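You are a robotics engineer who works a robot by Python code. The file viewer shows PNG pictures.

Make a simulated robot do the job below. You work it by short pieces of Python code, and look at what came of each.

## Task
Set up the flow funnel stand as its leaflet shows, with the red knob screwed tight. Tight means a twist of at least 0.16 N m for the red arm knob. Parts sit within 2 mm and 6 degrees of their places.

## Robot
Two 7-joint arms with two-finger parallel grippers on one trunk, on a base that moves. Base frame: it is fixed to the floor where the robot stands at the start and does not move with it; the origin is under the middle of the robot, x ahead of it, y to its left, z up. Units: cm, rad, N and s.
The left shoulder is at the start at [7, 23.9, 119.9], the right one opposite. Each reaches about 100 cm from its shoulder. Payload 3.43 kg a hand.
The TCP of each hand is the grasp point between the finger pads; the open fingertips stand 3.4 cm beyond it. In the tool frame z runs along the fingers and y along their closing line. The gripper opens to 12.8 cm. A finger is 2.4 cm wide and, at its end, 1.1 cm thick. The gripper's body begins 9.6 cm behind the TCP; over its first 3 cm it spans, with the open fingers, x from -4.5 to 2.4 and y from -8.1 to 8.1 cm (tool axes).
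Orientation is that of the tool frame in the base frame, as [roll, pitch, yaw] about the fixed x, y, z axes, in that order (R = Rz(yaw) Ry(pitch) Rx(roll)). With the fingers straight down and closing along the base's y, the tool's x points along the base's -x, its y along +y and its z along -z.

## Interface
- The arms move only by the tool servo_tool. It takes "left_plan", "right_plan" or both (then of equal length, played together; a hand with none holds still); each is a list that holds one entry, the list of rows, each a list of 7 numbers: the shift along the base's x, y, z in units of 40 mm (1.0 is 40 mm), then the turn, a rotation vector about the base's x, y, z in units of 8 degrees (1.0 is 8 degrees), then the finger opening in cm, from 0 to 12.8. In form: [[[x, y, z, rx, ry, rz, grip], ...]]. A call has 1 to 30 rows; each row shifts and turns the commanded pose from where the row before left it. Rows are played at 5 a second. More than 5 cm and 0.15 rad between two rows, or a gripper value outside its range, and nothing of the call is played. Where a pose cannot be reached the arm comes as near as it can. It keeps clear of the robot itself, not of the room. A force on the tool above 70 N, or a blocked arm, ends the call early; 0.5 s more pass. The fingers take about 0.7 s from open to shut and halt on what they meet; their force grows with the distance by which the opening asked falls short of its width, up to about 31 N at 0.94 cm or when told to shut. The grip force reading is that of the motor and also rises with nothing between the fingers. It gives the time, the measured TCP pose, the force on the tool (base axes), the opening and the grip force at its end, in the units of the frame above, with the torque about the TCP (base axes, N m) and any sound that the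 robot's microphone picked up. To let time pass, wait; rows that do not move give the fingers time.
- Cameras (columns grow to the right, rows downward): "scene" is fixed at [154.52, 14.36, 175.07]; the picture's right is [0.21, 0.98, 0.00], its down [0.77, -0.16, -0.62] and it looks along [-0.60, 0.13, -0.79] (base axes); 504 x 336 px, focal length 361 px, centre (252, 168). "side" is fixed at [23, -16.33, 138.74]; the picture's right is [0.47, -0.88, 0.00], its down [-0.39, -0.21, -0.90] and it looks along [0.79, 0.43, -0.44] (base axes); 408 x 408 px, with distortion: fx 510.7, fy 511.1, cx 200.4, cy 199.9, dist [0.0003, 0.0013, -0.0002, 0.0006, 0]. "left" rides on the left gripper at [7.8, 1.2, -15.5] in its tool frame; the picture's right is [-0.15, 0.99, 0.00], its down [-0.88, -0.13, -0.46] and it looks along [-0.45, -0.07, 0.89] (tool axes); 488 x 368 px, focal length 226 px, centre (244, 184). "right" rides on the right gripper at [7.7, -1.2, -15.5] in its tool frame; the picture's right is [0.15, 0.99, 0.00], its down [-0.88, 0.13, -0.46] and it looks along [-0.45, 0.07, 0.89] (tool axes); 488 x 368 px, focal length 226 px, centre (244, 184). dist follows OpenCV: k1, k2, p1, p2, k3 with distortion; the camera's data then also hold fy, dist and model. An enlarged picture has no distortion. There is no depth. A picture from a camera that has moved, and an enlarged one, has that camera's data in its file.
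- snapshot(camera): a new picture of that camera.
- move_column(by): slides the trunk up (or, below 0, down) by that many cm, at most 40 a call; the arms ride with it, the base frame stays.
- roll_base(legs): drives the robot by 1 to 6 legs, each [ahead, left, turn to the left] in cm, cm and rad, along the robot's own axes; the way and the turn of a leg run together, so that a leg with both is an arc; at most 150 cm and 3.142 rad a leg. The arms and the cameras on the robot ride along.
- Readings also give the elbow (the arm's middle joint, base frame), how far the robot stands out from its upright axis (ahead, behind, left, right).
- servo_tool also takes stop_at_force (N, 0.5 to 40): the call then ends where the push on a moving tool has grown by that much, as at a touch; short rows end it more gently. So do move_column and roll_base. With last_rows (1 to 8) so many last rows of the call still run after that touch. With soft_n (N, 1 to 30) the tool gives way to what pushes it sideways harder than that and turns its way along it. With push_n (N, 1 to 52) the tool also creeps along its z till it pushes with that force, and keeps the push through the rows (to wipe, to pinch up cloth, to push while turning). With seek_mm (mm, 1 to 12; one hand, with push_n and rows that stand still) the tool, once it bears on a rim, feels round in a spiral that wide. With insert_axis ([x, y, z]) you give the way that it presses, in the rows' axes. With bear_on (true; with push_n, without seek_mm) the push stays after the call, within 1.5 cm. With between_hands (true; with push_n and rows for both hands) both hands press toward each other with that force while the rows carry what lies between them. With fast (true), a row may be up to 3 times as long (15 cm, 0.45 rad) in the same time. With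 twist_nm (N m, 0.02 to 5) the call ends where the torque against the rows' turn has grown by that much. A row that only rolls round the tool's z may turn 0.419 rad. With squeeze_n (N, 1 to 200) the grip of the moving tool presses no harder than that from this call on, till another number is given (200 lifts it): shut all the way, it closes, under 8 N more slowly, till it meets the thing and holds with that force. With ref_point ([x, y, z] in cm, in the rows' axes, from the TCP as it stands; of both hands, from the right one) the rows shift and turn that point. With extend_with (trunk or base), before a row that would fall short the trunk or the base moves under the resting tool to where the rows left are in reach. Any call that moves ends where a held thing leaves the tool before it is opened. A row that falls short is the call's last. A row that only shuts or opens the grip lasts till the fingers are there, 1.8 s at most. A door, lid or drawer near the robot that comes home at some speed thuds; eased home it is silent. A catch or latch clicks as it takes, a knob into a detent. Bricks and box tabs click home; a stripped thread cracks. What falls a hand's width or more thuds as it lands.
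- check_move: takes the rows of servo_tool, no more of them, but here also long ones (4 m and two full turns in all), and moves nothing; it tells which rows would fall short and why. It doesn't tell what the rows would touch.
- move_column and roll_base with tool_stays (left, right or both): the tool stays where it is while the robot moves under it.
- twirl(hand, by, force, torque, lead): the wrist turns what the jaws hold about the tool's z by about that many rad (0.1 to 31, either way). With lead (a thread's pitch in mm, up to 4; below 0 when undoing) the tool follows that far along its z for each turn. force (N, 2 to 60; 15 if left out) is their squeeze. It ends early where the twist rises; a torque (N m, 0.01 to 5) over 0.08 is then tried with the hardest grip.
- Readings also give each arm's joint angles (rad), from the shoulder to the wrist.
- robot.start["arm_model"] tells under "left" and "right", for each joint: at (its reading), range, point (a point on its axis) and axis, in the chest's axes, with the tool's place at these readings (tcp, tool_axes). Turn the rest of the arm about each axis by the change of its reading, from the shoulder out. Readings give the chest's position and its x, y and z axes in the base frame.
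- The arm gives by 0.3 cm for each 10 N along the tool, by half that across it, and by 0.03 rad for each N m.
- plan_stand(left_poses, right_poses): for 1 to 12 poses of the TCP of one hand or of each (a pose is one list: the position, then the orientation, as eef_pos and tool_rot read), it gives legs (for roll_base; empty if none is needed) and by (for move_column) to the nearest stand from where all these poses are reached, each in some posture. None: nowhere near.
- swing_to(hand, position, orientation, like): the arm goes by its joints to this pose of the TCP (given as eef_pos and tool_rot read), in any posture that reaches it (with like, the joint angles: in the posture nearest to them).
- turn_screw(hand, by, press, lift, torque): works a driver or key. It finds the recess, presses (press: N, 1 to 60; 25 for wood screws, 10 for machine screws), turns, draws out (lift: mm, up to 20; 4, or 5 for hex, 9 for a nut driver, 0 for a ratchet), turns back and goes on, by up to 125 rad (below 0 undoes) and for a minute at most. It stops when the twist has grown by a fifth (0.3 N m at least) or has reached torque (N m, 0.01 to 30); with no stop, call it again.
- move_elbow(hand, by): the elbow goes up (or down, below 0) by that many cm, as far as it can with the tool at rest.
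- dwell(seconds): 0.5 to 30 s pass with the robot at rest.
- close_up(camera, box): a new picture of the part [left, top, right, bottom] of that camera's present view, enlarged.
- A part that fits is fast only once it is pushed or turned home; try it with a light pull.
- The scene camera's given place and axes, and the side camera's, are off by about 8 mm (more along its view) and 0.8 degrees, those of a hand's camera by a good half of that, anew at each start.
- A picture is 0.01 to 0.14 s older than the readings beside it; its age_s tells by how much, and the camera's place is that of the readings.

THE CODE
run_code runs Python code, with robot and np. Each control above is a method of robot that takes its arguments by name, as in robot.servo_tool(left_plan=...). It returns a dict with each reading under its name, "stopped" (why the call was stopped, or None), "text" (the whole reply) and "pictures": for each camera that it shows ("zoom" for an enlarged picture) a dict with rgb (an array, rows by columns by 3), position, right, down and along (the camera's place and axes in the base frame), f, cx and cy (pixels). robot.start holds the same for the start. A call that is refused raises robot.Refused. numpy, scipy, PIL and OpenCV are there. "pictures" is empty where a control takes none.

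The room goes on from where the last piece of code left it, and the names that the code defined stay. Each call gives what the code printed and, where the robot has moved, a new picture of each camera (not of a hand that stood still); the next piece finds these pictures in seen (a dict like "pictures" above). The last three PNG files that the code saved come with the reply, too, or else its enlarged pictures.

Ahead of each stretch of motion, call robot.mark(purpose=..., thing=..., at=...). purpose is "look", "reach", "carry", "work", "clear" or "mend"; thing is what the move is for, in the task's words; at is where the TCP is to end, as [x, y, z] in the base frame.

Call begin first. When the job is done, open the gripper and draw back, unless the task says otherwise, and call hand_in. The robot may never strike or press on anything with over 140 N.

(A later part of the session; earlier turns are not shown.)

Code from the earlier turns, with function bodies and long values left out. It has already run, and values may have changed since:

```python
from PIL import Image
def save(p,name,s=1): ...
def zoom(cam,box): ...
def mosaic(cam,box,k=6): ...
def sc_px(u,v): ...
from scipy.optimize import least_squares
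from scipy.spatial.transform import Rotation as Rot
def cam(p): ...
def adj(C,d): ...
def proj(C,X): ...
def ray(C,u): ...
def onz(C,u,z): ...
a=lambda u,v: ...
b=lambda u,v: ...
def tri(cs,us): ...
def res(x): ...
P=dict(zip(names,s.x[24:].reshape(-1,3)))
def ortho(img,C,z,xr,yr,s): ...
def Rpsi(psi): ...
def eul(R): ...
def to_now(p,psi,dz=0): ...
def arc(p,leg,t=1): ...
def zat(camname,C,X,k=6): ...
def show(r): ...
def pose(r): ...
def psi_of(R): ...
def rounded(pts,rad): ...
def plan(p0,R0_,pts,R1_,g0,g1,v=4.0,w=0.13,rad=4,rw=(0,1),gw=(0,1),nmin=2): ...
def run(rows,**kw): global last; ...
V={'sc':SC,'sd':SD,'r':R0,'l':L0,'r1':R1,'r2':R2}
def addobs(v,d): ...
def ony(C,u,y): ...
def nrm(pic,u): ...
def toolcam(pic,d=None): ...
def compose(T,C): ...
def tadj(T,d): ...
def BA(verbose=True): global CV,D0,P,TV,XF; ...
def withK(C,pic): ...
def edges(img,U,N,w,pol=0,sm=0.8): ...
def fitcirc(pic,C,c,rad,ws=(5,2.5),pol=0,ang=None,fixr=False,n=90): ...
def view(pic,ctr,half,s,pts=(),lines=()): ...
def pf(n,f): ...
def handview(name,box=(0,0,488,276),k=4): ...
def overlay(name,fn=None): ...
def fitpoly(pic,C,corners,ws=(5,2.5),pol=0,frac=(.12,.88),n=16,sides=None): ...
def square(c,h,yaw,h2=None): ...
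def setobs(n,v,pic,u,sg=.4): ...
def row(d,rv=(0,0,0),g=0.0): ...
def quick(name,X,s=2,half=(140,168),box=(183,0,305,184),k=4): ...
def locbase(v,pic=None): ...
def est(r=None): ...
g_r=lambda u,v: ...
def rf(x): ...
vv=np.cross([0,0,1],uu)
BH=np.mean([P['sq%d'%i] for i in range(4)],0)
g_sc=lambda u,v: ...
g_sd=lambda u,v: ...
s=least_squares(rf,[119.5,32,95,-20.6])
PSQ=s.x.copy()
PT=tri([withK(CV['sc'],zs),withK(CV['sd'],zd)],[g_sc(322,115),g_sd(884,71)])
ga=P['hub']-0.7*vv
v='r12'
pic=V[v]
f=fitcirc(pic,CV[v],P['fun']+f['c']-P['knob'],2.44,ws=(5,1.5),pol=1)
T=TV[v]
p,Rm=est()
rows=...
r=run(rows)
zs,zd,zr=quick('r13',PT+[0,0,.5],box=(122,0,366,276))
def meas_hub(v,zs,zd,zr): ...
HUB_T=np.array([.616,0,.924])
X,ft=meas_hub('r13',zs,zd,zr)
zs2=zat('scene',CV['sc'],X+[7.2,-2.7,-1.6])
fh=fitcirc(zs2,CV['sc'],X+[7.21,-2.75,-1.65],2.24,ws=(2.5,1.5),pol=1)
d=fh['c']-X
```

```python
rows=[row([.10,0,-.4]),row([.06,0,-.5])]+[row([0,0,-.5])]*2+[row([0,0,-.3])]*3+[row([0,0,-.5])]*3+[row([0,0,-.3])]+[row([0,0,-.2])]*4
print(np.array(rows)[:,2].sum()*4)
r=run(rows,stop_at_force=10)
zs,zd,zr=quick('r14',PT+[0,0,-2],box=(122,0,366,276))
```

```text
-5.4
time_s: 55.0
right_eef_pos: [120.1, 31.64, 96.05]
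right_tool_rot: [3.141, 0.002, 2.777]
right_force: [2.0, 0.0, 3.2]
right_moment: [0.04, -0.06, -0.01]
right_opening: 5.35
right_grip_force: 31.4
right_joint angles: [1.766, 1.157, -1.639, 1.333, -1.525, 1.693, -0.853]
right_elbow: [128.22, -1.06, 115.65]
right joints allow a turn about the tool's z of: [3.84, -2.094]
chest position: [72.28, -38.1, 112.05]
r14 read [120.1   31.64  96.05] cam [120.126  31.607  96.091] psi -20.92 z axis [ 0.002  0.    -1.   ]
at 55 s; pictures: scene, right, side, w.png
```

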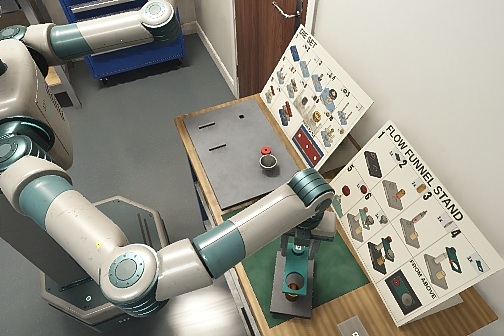

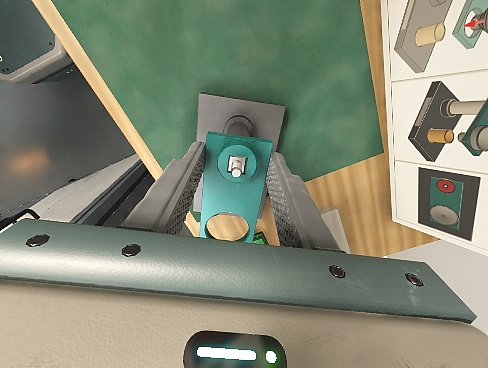

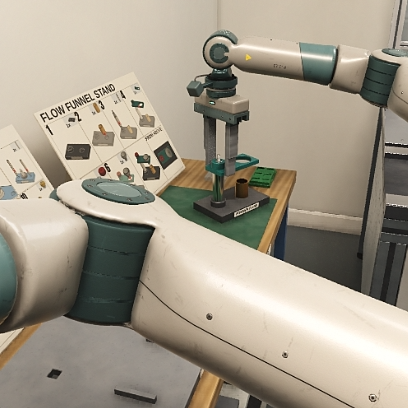

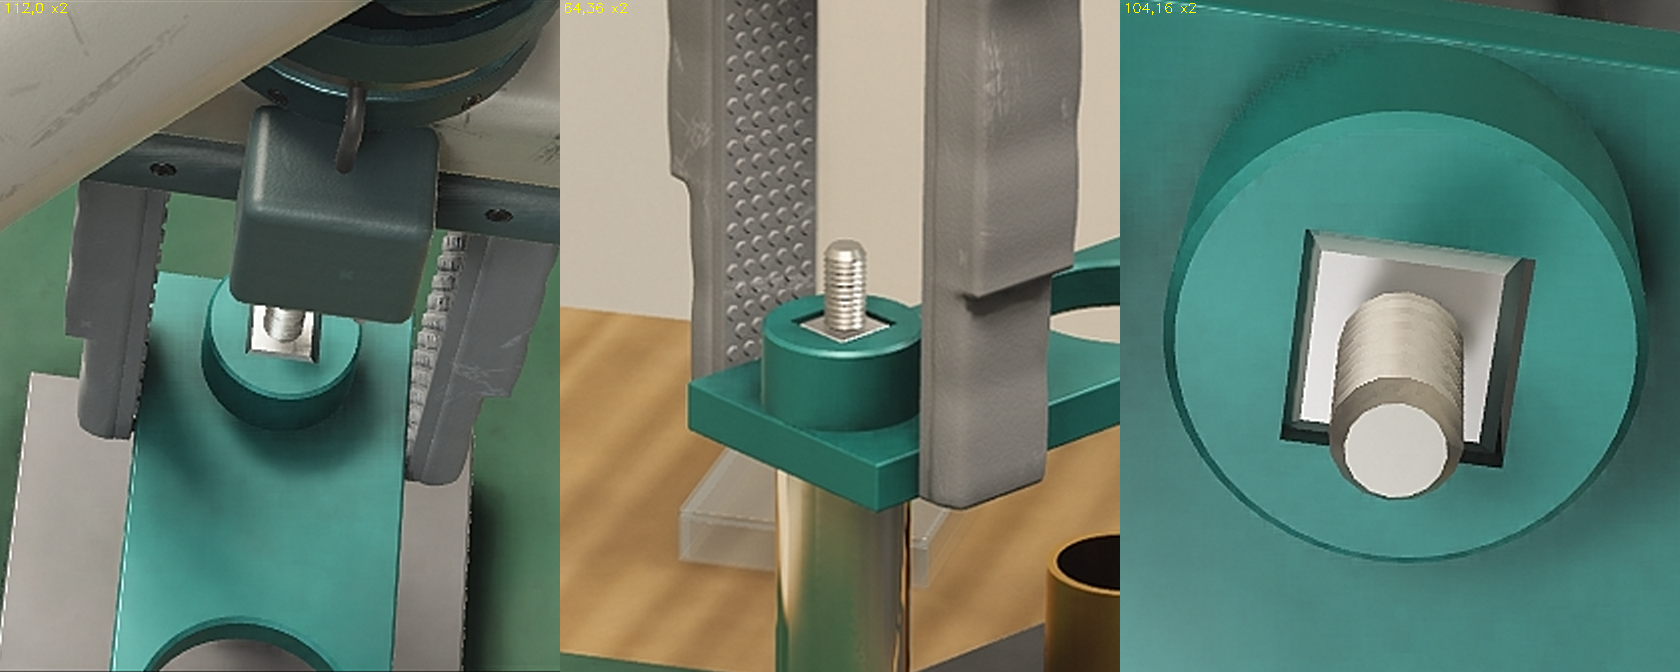

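```python
robot.mark(purpose='clear',thing='arm',at=[120.1,31.6,96.2])
r=run([row([0,0,.1],g=6.8),row([0,0,0],g=6.8)])
K=P['knob']
robot.mark(purpose='reach',thing='red knob',at=[float(K[0]),float(K[1]),87.15])
p,Rm=est()
rows=plan(p,Rm,[[p[0],p[1],104],[K[0]+.1,K[1],97.5],[K[0]+.1,K[1],90.5]],Rpsi(-12),6.8,5.2,v=4.3,rad=[3.3,4],rw=(.14,.9),gw=(.35,.6)); print(len(rows),np.cumsum(np.array(rows)[:4,:3]*4,0))
r=run(rows)
handview('r15',(122,0,366,276)); overlay('r15')
zs=zat('scene',CV['sc'],BH+[3,-1,7]); zd=zat('side',CV['sd'],BH+[3,-1,6]); PZ2=(zs,zd)
Image.fromarray(np.hstack([view(q,(q['rgb'].shape[1]/2,q['rgb'].shape[0]/2),(200,200),2) for q in(zs,zd)])).save('w.png')
```

```text
time_s: 55.7
right_eef_pos: [120.11, 31.66, 95.95]
right_tool_rot: [3.141, 0.002, 2.777]
right_force: [-0.1, -0.1, 0.2]
right_moment: [0.0, 0.0, 0.0]
right_opening: 6.77
right_grip_force: 0.0
right_joint angles: [1.765, 1.159, -1.641, 1.335, -1.525, 1.689, -0.855]
right_elbow: [128.64, -1.46, 115.37]
right joints allow a turn about the tool's z of: [3.84, -2.094]
chest position: [72.29, -38.05, 112.03]
16 [[ 0.     0.     0.68 ]
 [ 0.     0.     2.721]
 [-0.177  0.008  6.105]
 [-3.534  0.152  7.532]]
time_s: 59.5
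right_eef_pos: [80.11, 33.27, 90.6]
right_tool_rot: [-3.137, -0.002, 2.932]
right_force: [-0.3, 0.2, -0.1]
right_moment: [0.0, -0.02, -0.02]
right_opening: 5.36
right_grip_force: 0.0
right_joint angles: [1.646, 0.565, -1.623, 1.443, -1.504, 1.562, -0.311]
right_elbow: [107.8, 13.39, 114.65]
right joints allow a turn about the tool's z of: [3.316, -2.618]
chest position: [72.11, -37.95, 111.75]
r15 read [80.11 33.27 90.6 ] cam [80.012 33.2   90.718] psi -12.06 z axis [-0.004 -0.004 -1.   ]
at 59 s; pictures: scene, right, side, r15.png, w.png
```

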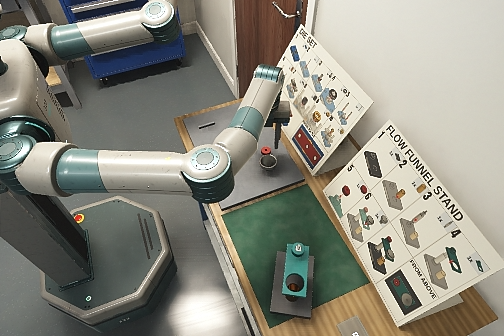

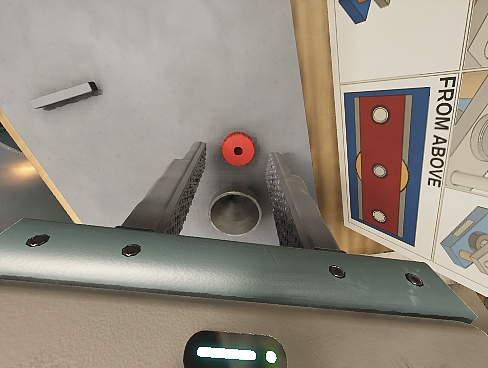

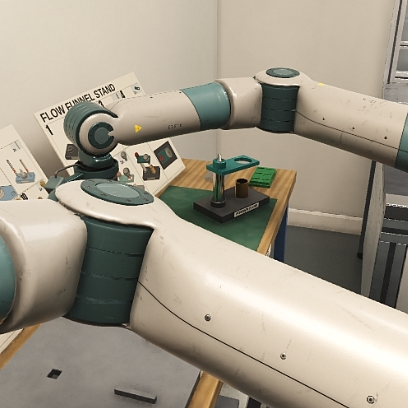

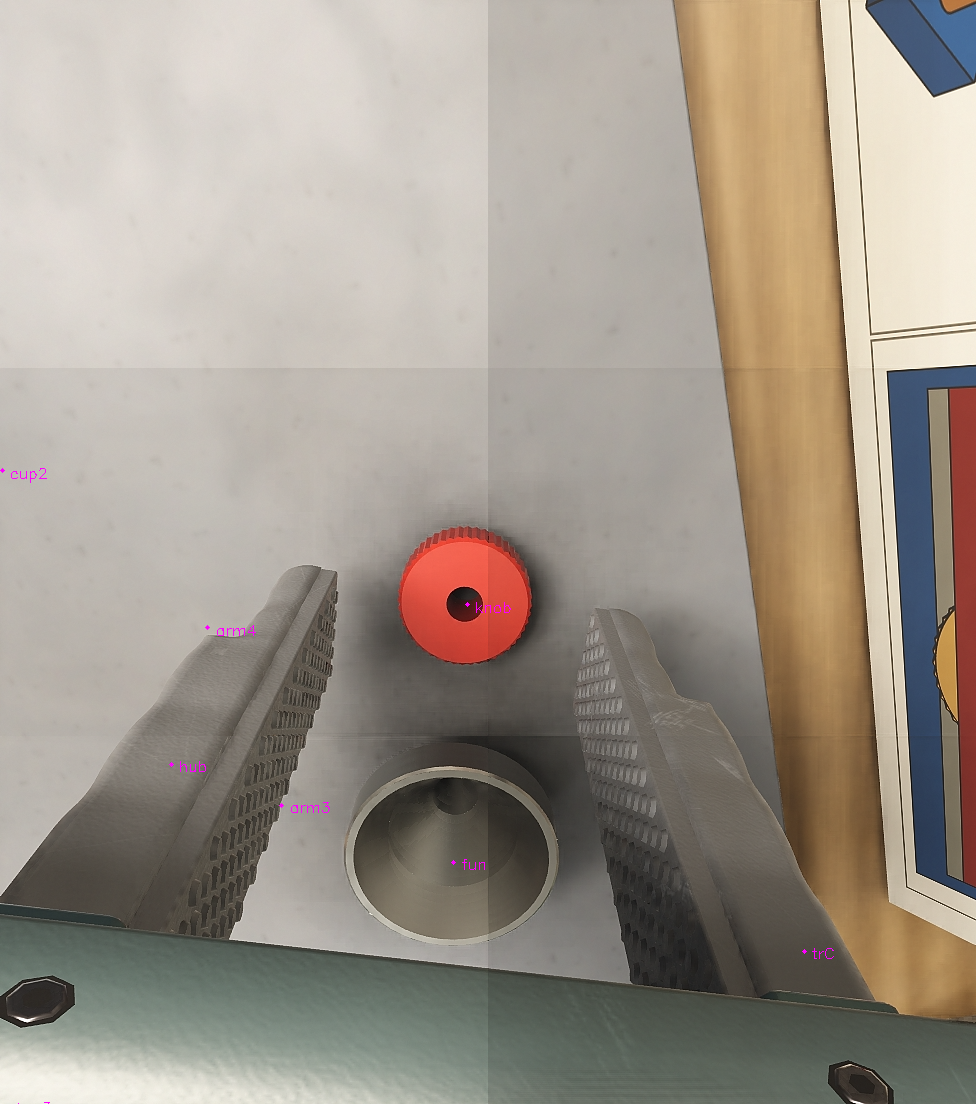

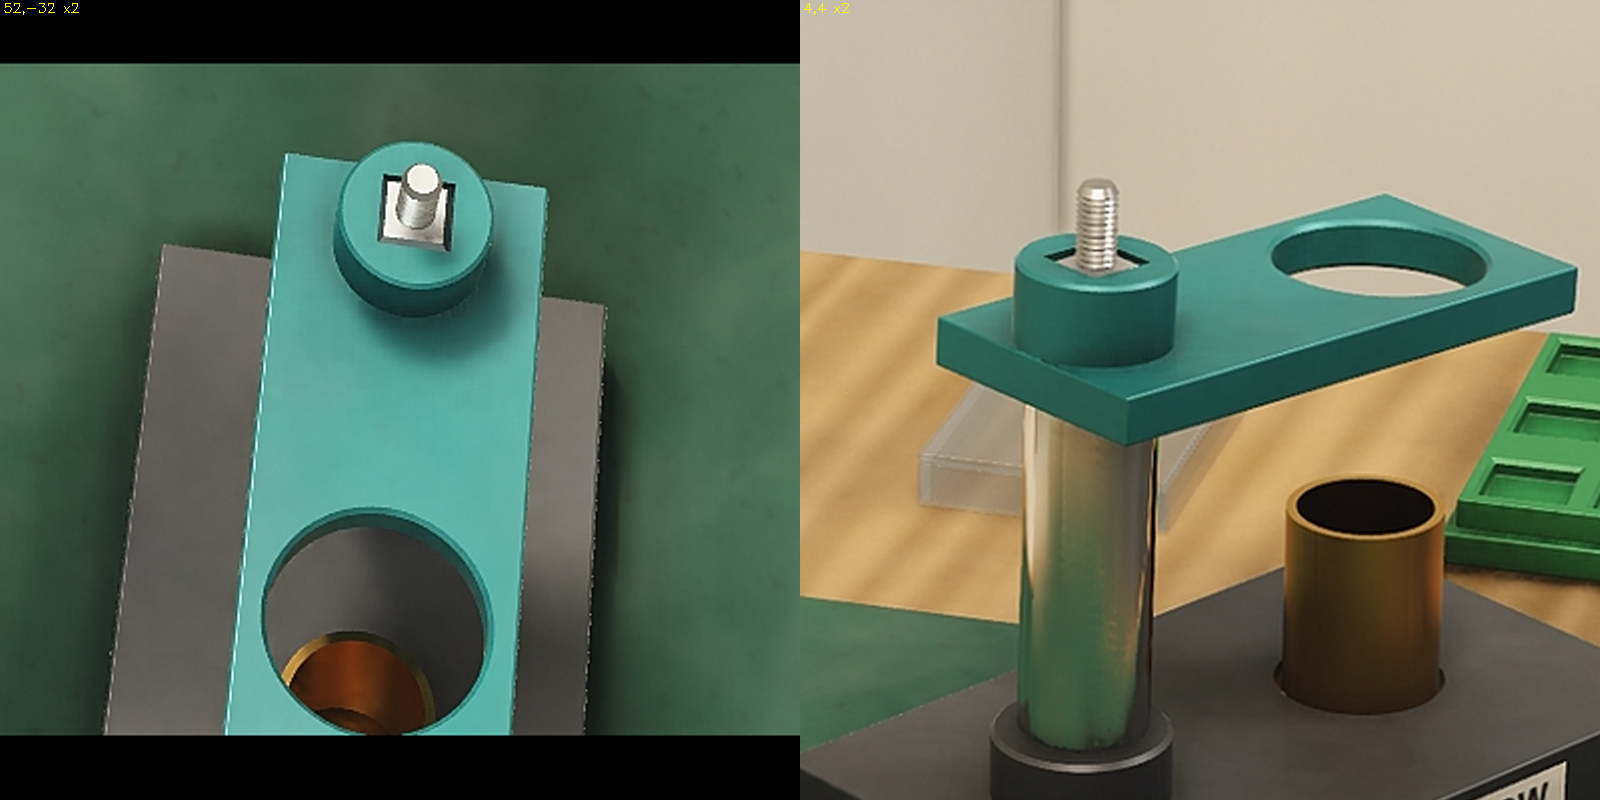

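```python
def loc_kf(v,knob=True):
    pic=V[v]; off=np.zeros(3)
    if knob:
        f=fitcirc(pic,CV[v],P['knob'],.43,ws=(7,1.5),pol=1,n=36); setobs('knob',v,pic,f['u']); off=f['c']-P['knob']; pf('knob',f)
    f=fitcirc(pic,CV[v],P['fun']+off,2.44,ws=(4,1.5),pol=1,ang=[(90,250)] if v=='r16' else None); setobs('fun',v,pic,f['u']); pf('fun',f)
loc_kf('r15'); BA(['knob','fun'])
def meas_stand(zs,zd):
    Cs,Cd=withK(CV['sc'],zs),withK(CV['sd'],zd)
    c=np.array([119.6,31.8,95.3])
    a1=fitpoly(zs,CV['sc'],square(c,.725,-20.7),ws=(2.5,1.2),pol=1); a2=fitcirc(zd,CV['sd'],c,1.5,ws=(3,1.5),ang=[(-40,0),(55,100)],fixr=True)
    t1=fitcirc(zs,CV['sc'],PT,.3,ws=(2.5,1.5),pol=-1,n=36)
    return a1,a2,t1
zs,zd=PZ2
a1,a2,t1=meas_stand(zs,zd)
PT=tri([withK(CV['sc'],zs),withK(CV['sd'],zd)],[t1['u'],(4+(1098-800)/2,4+184/2)]); print('stud top',PT,'hub',a1['c'],a1['ang'],a2['c'])
K=P['knob']; p,Rm=TV['r15']
rows=plan(p,Rm,[[K[0],K[1],89.3],[K[0],K[1],87.15]],Rpsi(-12),5.2,5.2,v=1.2,rad=1,rw=(0,.5)); print(len(rows))
r=run(rows)
handview('r16',(122,0,366,276)); loc_kf('r16'); BA(['knob']); T=TV['r16']; print('knob in tool',T[1].T@(P['knob']-T[0]),T[1][:,2])
overlay('r16')
```

```text
knob [79.88  33.294 85.247] r 0.433 mad 0.000 n 36
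fun [85.988 32.544 87.037] r 2.445 mad 0.000 n 90
cost 72.1 n 329 mount [0.513 0.564 0.665 0.282 0.561 0.239] sd [0.026 0.033 0.076 0.129 0.113 0.094] [ 1.179  0.067 -0.062 -0.017 -0.011]
r13 true-read [-0.022 -0.111 -0.031  0.292  0.834 -0.264] true-cam [0.022 0.111 0.031] [ 0.473 -1.259  0.696]
r14 true-read [ 0.017 -0.008  0.017  0.393  0.105 -0.555] true-cam [-0.017  0.008 -0.017] [-0.299  0.135  0.576]
r15 true-read [-0.038  0.019  0.05   0.006  0.758 -0.411] true-cam [ 0.052  0.062 -0.062] [ 0.689 -0.958  1.218]
knob [79.888 33.349 85.248] {'sc': 0.3, 'sd': 0.3, 'r': 0.2, 'l': 0.6, 'r1': 0.1, 'r11': 0.0, 'r12': 0.1, 'r15': 0.0}
fun [85.991 32.604 87.041] {'sc': 0.2, 'sd': 4.8, 'r': 1.8, 'l': 1.3, 'r1': 0.1, 'r11': 0.1, 'r12': 0.0, 'r15': 0.1}
stud top [119.885  31.717  96.792] hub [119.565  31.855  95.3  ] [-21.033 -19.138 -21.062 -18.069] [119.68   31.724  95.3  ]
6
time_s: 61.6
right_eef_pos: [79.78, 33.39, 86.91]
right_tool_rot: [3.14, 0.003, 2.932]
right_force: [-0.5, 0.2, 0.4]
right_moment: [-0.01, 0.01, 0.04]
right_opening: 5.36
right_grip_force: 0.0
right_joint angles: [1.597, 0.553, -1.649, 1.44, -1.548, 1.511, -0.302]
right_elbow: [107.51, 13.56, 112.88]
right joints allow a turn about the tool's z of: [3.316, -2.618]
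chest position: [72.05, -38.02, 112.13]
r16 read [79.78 33.39 86.91] cam [79.653 33.442 87.002] psi -12.03 z axis [ 0.003  0.001 -1.   ]
knob [79.878 33.385 85.248] r 0.431 mad 0.000 n 36
fun [85.945 32.645 87.041] r 2.431 mad 0.000 n 40
cost 73.7 n 339 mount [0.514 0.561 0.657 0.262 0.559 0.245] sd [0.026 0.032 0.075 0.127 0.113 0.093] [ 1.18   0.069 -0.054 -0.015 -0.016]
r14 true-read [ 0.02  -0.01   0.015  0.403  0.114 -0.551] true-cam [-0.02   0.01  -0.015] [-0.289  0.145  0.58 ]
r15 true-read [-0.031  0.022  0.034  0.034  0.817 -0.361] true-cam [ 0.053  0.068 -0.073] [ 0.717 -0.899  1.269]
r16 true-read [-0.067 -0.003  0.086  0.216 -0.112 -0.446] true-cam [ 0.047 -0.047 -0.005] [-0.78  -0.638  0.315]
knob [79.89  33.353 85.248] {'sc': 0.3, 'sd': 0.3, 'r': 0.2, 'l': 0.6, 'r1': 0.1, 'r11': 0.0, 'r12': 0.1, 'r15': 0.1, 'r16': 0.1}
knob in tool [-0.175  0.     1.749] [ 0.003  0.001 -1.   ]
at 62 s; pictures: scene, right, side, r16.png
```

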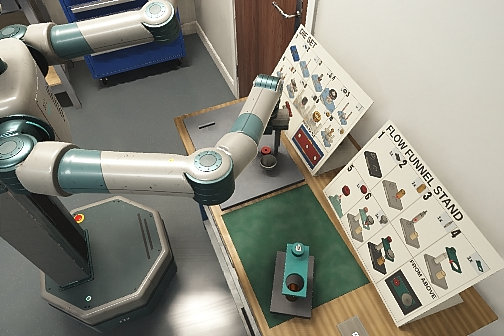

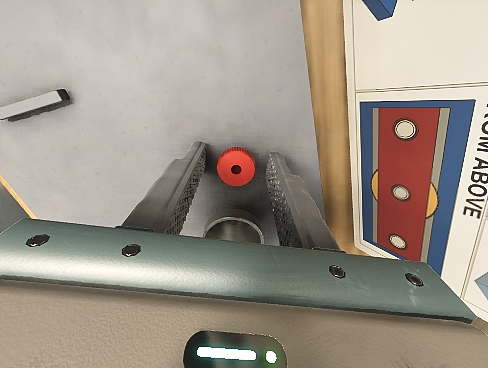

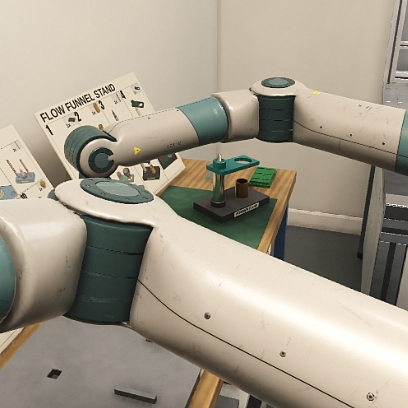

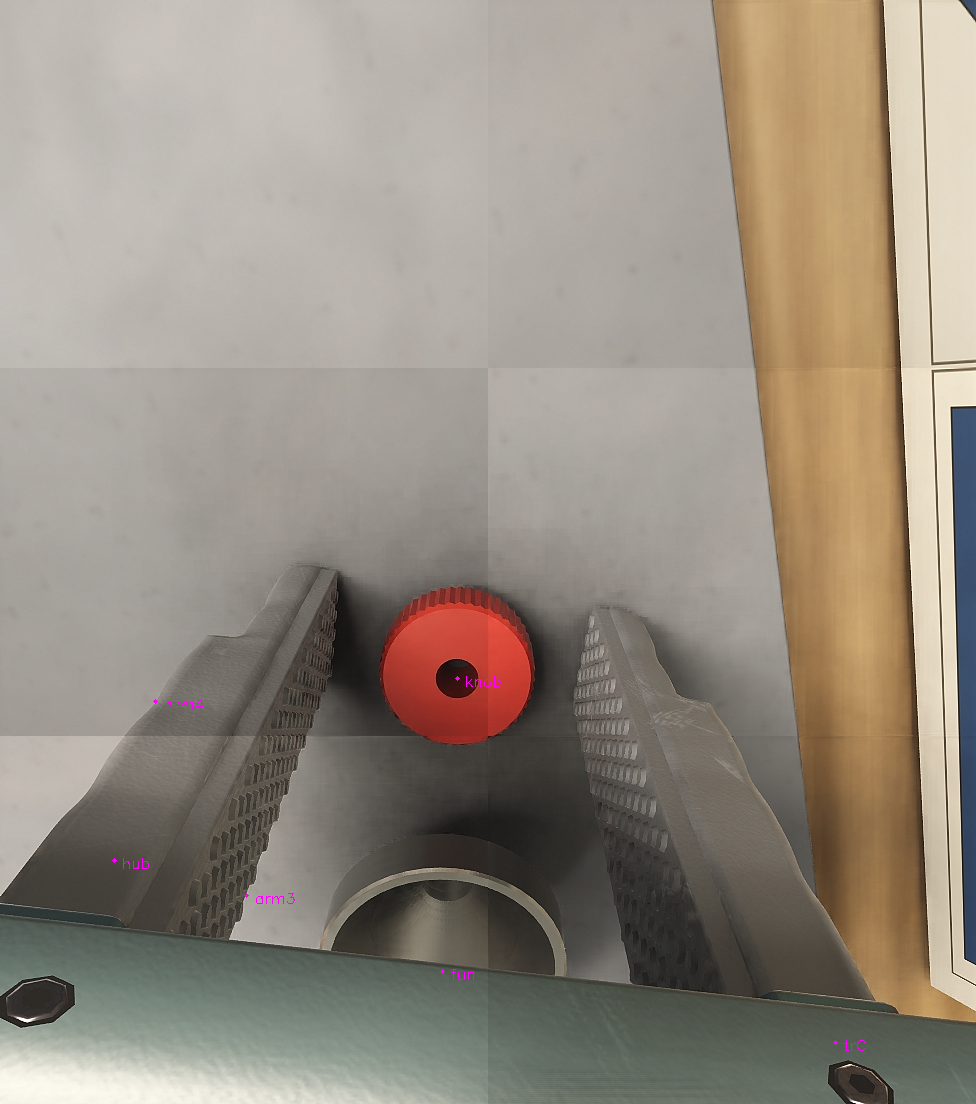

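```python
r=run([row([.16,-.035,.1],g=4.0)])
handview('r17',(122,92,366,276)); v='r17'
f=fitcirc(V[v],CV[v],P['knob'],.43,ws=(7,1.5),pol=1,n=36); T=TV[v]; kt=T[1].T@(f['c']-T[0]); print('knob in tool',kt)
```

```text
time_s: 62.4
right_eef_pos: [79.84, 33.31, 87.09]
right_tool_rot: [3.14, 0.003, 2.932]
right_force: [-1.6, -0.5, -0.6]
right_moment: [0.01, -0.04, 0.0]
right_opening: 3.99
right_grip_force: 0.0
right_joint angles: [1.599, 0.559, -1.648, 1.442, -1.546, 1.511, -0.304]
right_elbow: [107.7, 13.31, 112.98]
right joints allow a turn about the tool's z of: [3.316, -2.618]
chest position: [72.05, -38.02, 112.13]
r17 read [79.84 33.31 87.09] cam [79.958 33.238 87.042] psi -12.02 z axis [ 0.004  0.001 -1.   ]
knob in tool [ 0.035 -0.019  1.818]
at 62 s; pictures: scene, right, side, 318_zoom.png, 319_zoom.png, 320_zoom.png
```

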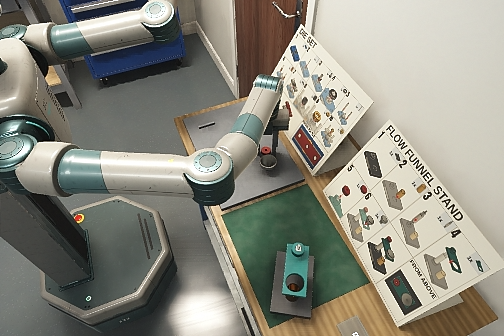

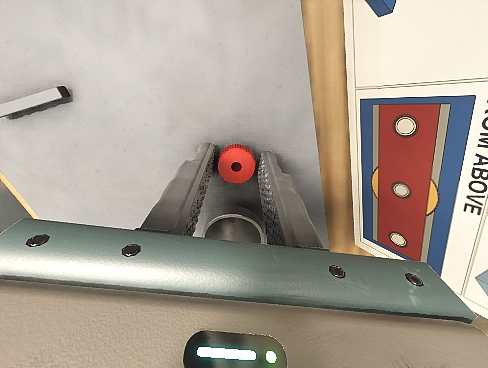

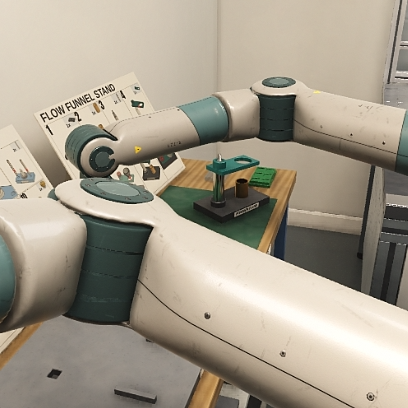

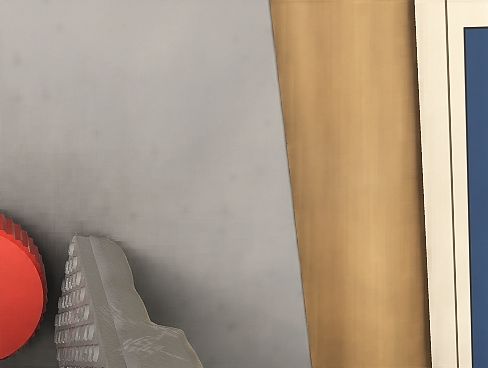

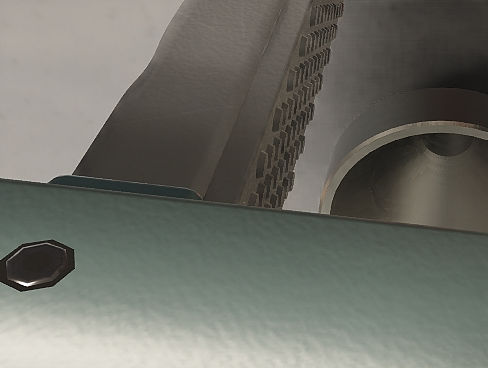

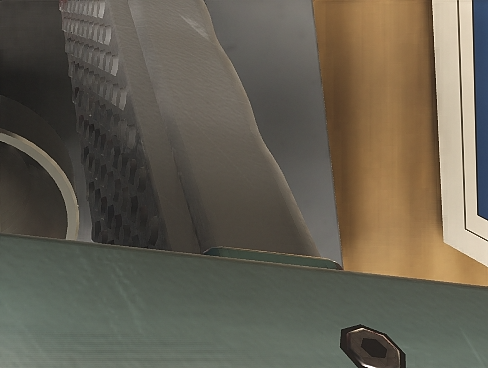

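```python
r=run([row([0,0,0],g=0)],squeeze_n=22)
assert 2.8<r['right_opening']<3.4
robot.mark(purpose='carry',thing='red knob',at=[119.95,31.7,100.2])
p,Rm=est()
axp=np.array([.022,-.008,1]); axp/=np.linalg.norm(axp)
Rt=Rot.from_rotvec(np.cross([0,0,1],axp)*.8).as_matrix()@Rpsi(-15)
rows=plan(p,Rm,[[p[0],p[1],97],[106,32.2,104.5],[119.85,31.72,104.5],[119.85,31.72,101.25]],Rt,0,0,v=4.2,rad=[5,6,2.8],rw=(.12,.85)); print(len(rows))
r=run(rows)
zs,zd,zr=quick('r18',PT+[0,0,1],box=(122,0,366,276))
```

```text
time_s: 63.7
right_eef_pos: [79.82, 33.27, 87.07]
right_tool_rot: [-3.14, 0.003, 2.931]
right_force: [-0.1, -0.3, -0.5]
right_mean force: [0.06, -0.1, 0.24]
right_moment: [0.0, 0.0, 0.01]
right_opening: 3.1
right_grip_force: 18.1
right_joint angles: [1.597, 0.557, -1.648, 1.442, -1.545, 1.513, -0.304]
right_elbow: [107.52, 13.45, 113.29]
right joints allow a turn about the tool's z of: [3.316, -2.618]
chest position: [72.05, -38.03, 112.13]
16
time_s: 67.8
right_eef_pos: [120.03, 31.72, 101.28]
right_tool_rot: [3.133, -0.019, 2.889]
right_force: [-1.1, -0.3, 0.3]
right_moment: [0.02, 0.0, 0.02]
right_opening: 3.1
right_grip_force: 18.5
right_joint angles: [1.834, 1.136, -1.592, 1.288, -1.515, 1.789, -0.984]
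right_elbow: [128.1, -0.66, 117.02]
right joints allow a turn about the tool's z of: [4.014, -1.92]
chest position: [72.27, -38.06, 111.76]
r18 read [120.03  31.72 101.28] cam [120.07   31.93  101.379] psi -14.50 z axis [-0.018  0.013 -1.   ]
at 68 s; pictures: scene, right, side, w.png
```

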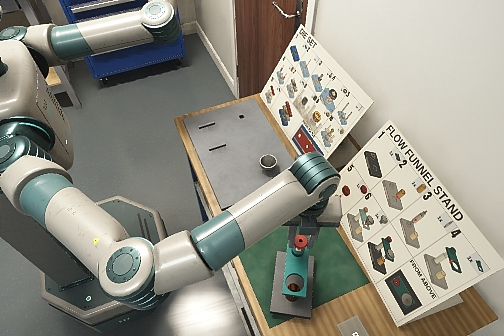

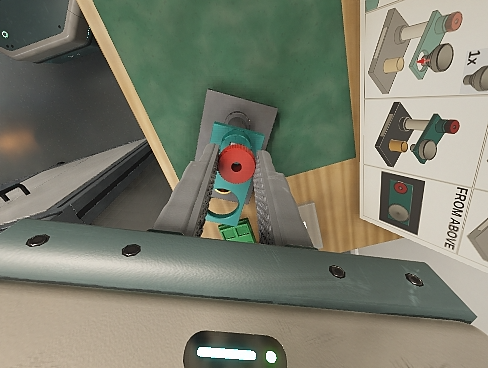

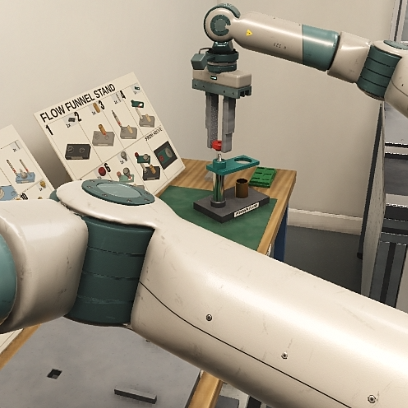

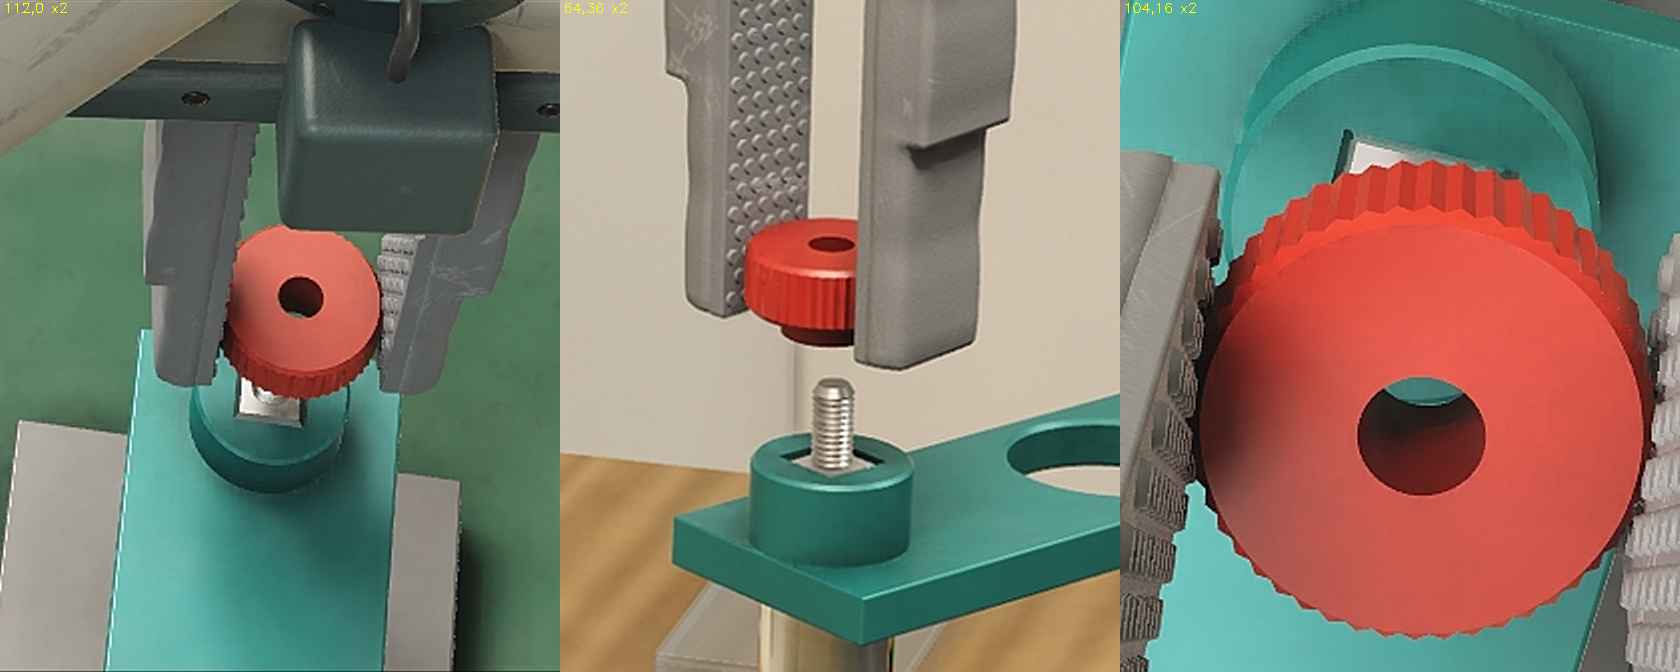

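```python
def meas_knob(c,zs,zd):
    Cs,Cd=withK(CV['sc'],zs),withK(CV['sd'],zd)
    a=fitcirc(zs,CV['sc'],c,.43,ws=(5,1.5),pol=1,n=36); b=fitcirc(zd,CV['sd'],a['c'],.43,ws=(3,1.5),pol=1,n=36)
    X=tri([Cs,Cd],[a['u'],b['u']]); print('knob top',X,a['r'],b['r'],proj(Cs,X)-a['u'],proj(Cd,X)-b['u']); return X
T=TV['r18']; ft=fitcirc(zr,toolcam(zr),kt,.43,ws=(6,1.5),n=36); pf('tool',ft); KT=ft['c']
X=meas_knob(T[0]+T[1]@KT,zs,zd)
kax=T[1]@(TV['r17'][1].T@[0,0,1]); bot=X-1.8*kax; print('axis',kax,'bottom',bot,'stud',PT,'offset',PT-bot)
```

```text
tool [ 0.02  -0.005  1.818] r 0.434 mad 0.000 n 36
knob top [120.031  31.862  99.488] 0.4299826119733266 0.42361678089502736 [ 0.184 -0.137] [0.218 0.088]
axis [ 0.021 -0.012  1.   ] bottom [119.992  31.884  97.688] stud [119.885  31.717  96.792] offset [-0.108 -0.167 -0.896]
at 68 s; pictures: none, as the robot has not moved
```

```python
rows=[row([-.07,-.12,-.3]),row([-.03,-.04,-.3])]+[row(-axp*.2)]*7
r=run(rows,stop_at_force=4)
zs,zd,zr=quick('r19',PT+[0,0,1],box=(122,0,366,276))
T=TV['r19']; X=meas_knob(T[0]+T[1]@KT,zs,zd); kax=T[1]@(TV['r17'][1].T@[0,0,1]); bot=X-1.8*kax; print('axis',kax,'bottom',bot,'offset',PT-bot)
```

```text
time_s: 70.6
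right_eef_pos: [119.65, 31.56, 99.37]
right_tool_rot: [3.131, -0.019, 2.889]
right_force: [0.8, -0.3, -2.2]
right_moment: [0.04, -0.03, 0.01]
right_opening: 3.1
right_grip_force: 18.4
right_joint angles: [1.801, 1.154, -1.593, 1.328, -1.517, 1.754, -0.965]
right_elbow: [128.19, -1.55, 116.36]
right joints allow a turn about the tool's z of: [3.84, -1.92]
chest position: [72.29, -38.04, 111.76]
stopped in row 9 (right hand): the force on the tool changed by as much as was asked; the commanded pose now lies on the row's line, as far along as the tool got
r19 read [119.65  31.56  99.37] cam [119.907  31.682  99.376] psi -14.52 z axis [-0.017  0.015 -1.   ]
knob top [119.794  31.556  97.465] 0.4317097896980537 0.42539817855276174 [ 0.142 -0.104] [0.171 0.067]
axis [ 0.02  -0.014  1.   ] bottom [119.758  31.581  95.666] offset [0.127 0.136 1.127]
at 71 s; pictures: scene, right, side, w.png
```

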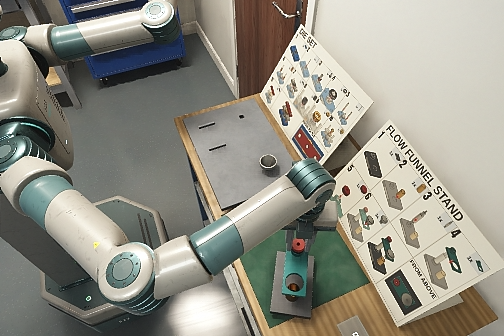

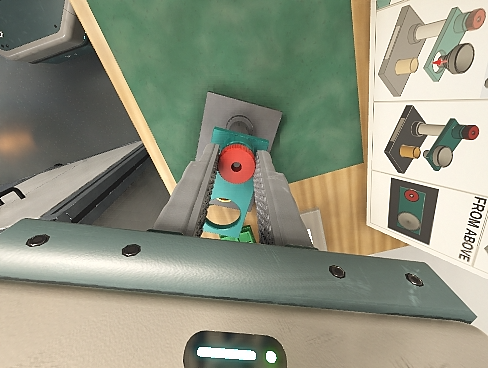

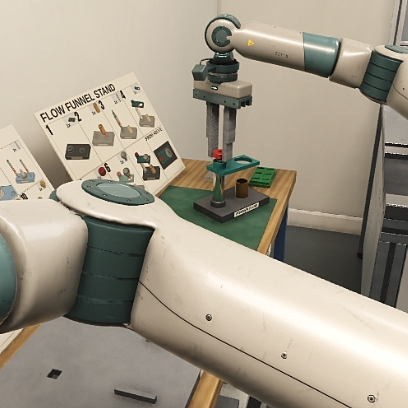

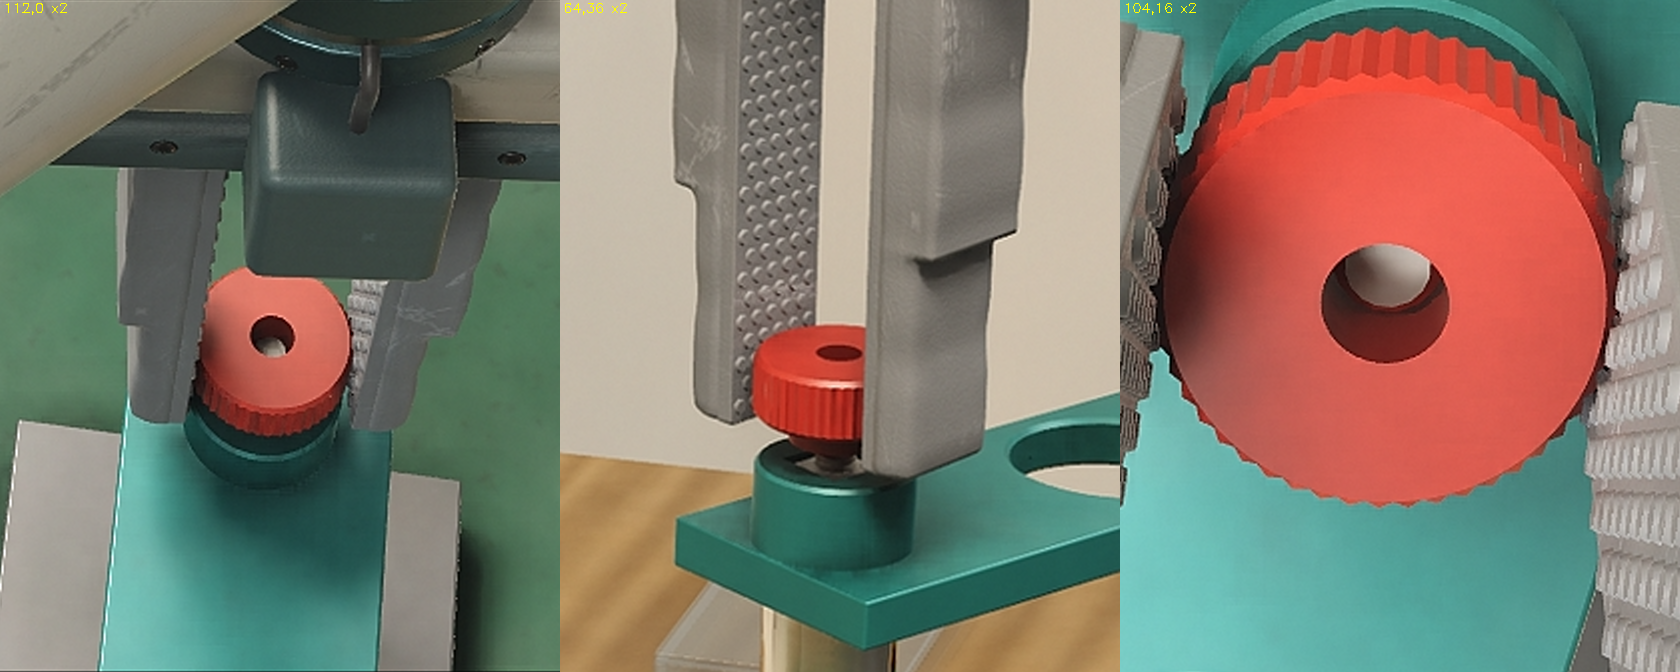

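```python
robot.mark(purpose='work',thing='red knob',at=[119.8,31.6,98.9])
r=robot.twirl(hand='right',by=28,force=15,torque=0.25,lead=1.25); last=r
print('\n'.join(l for l in r['text'].split('\n') if not l.startswith('left_')))
zs,zd,zr=quick('r20',PT+[0,0,.5],box=(122,0,366,276))
```

```text
time_s: 135.4
right_eef_pos: [119.84, 31.68, 98.76]
right_tool_rot: [-3.128, 0.007, 0.267]
right_force: [0.4, 0.4, -0.2]
right_mean force: [-0.06, 0.09, 0.31]
right_moment: [0.03, -0.02, -0.03]
right_opening: 4.84
right_grip_force: 0.0
right_joint angles: [1.368, 1.091, -0.916, 1.323, -1.791, 1.983, 1.634]
right_elbow: [126.94, 0.76, 109.4]
trunk travel left (down, up): [-59.9, 34.1]
robot x, y, heading: [72.07, -38.7, 1.746]
stands out: [67.5, 29.9, 53.3, 69.3]
chest position: [72.25, -38.04, 111.94]
chest axes: [[-0.1742, 0.9847, -0.0043], [-0.9847, -0.1742, 0.0016], [0.0009, 0.0045, 1.0]]
fingers rolled: 24.923
strokes: 10
stopped: the twist at the wrist rose to the torque asked for
r20 read [119.84  31.68  98.76] cam [119.745  31.57   98.817] psi -164.70 z axis [-0.01   0.012 -1.   ]
at 135 s; pictures: scene, right, side, w.png
```

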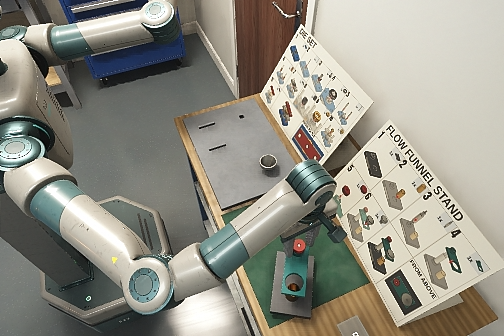

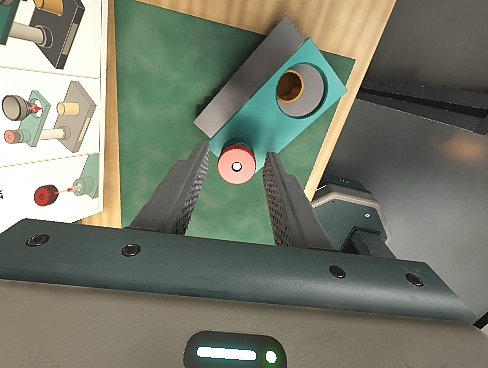

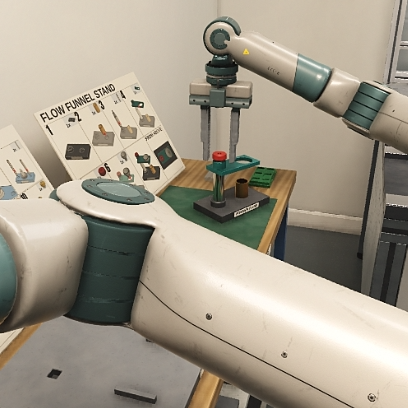

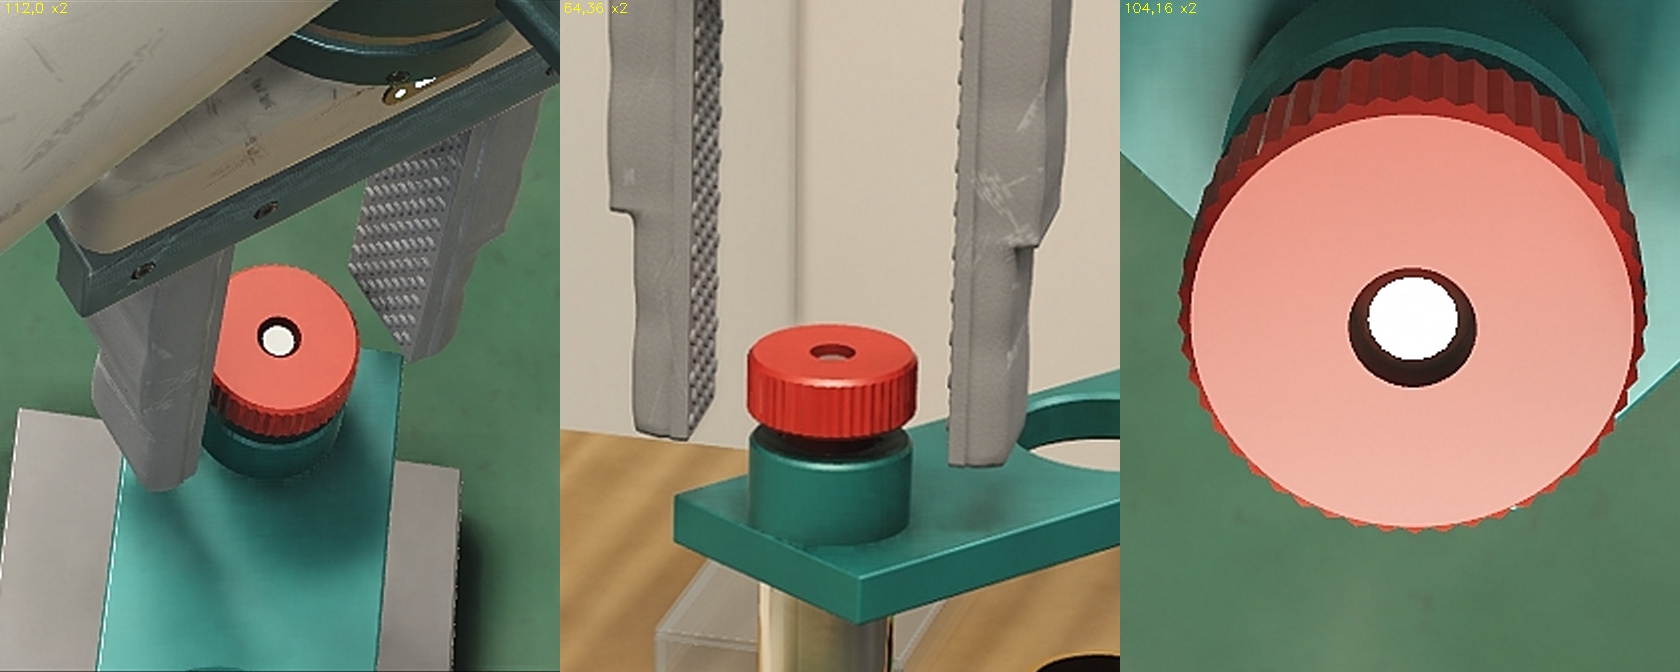

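```python
X=meas_knob(np.array([119.8,31.66,97.05]),zs,zd)
def meas_arm(show=True):
    zs=zat('scene',CV['sc'],BH+[5,-2,5]); zd=zat('side',CV['sd'],BH+[3,-1,6]); Cs,Cd=withK(CV['sc'],zs),withK(CV['sd'],zd)
    best=None
    for dy in(0,-.2,-.4,-.6,.2):
        a=fitcirc(zs,CV['sc'],[126.95+.35*dy,29.05+dy,93.5],2.24,ws=(3,1.5),pol=1)
        if best is None or abs(a['r']-2.24)+10*a['mad']<abs(best['r']-2.24)+10*best['mad']: best=a
    return zs,zd,best
zs,zd,a=meas_arm(); pf('hole',a)
Image.fromarray(np.hstack([view(zs,(252,168),(160,168),2.4,[a['E'],proj(withK(CV['sc'],zs),np.array([P['b%d'%i] for i in(1,2,3,4)]))])[:800],view(zd,(204,204),(200,200),2)])).save('w.png')
overlay('r20')
```

```text
knob top [119.864  31.721  96.958] 0.43337523352714297 0.41783769726106956 [ 0.216 -0.159] [0.261 0.103]
hole [126.967  28.891  93.5  ] r 2.229 mad 0.004 n 72
at 135 s; pictures: w.png, r20.png
```

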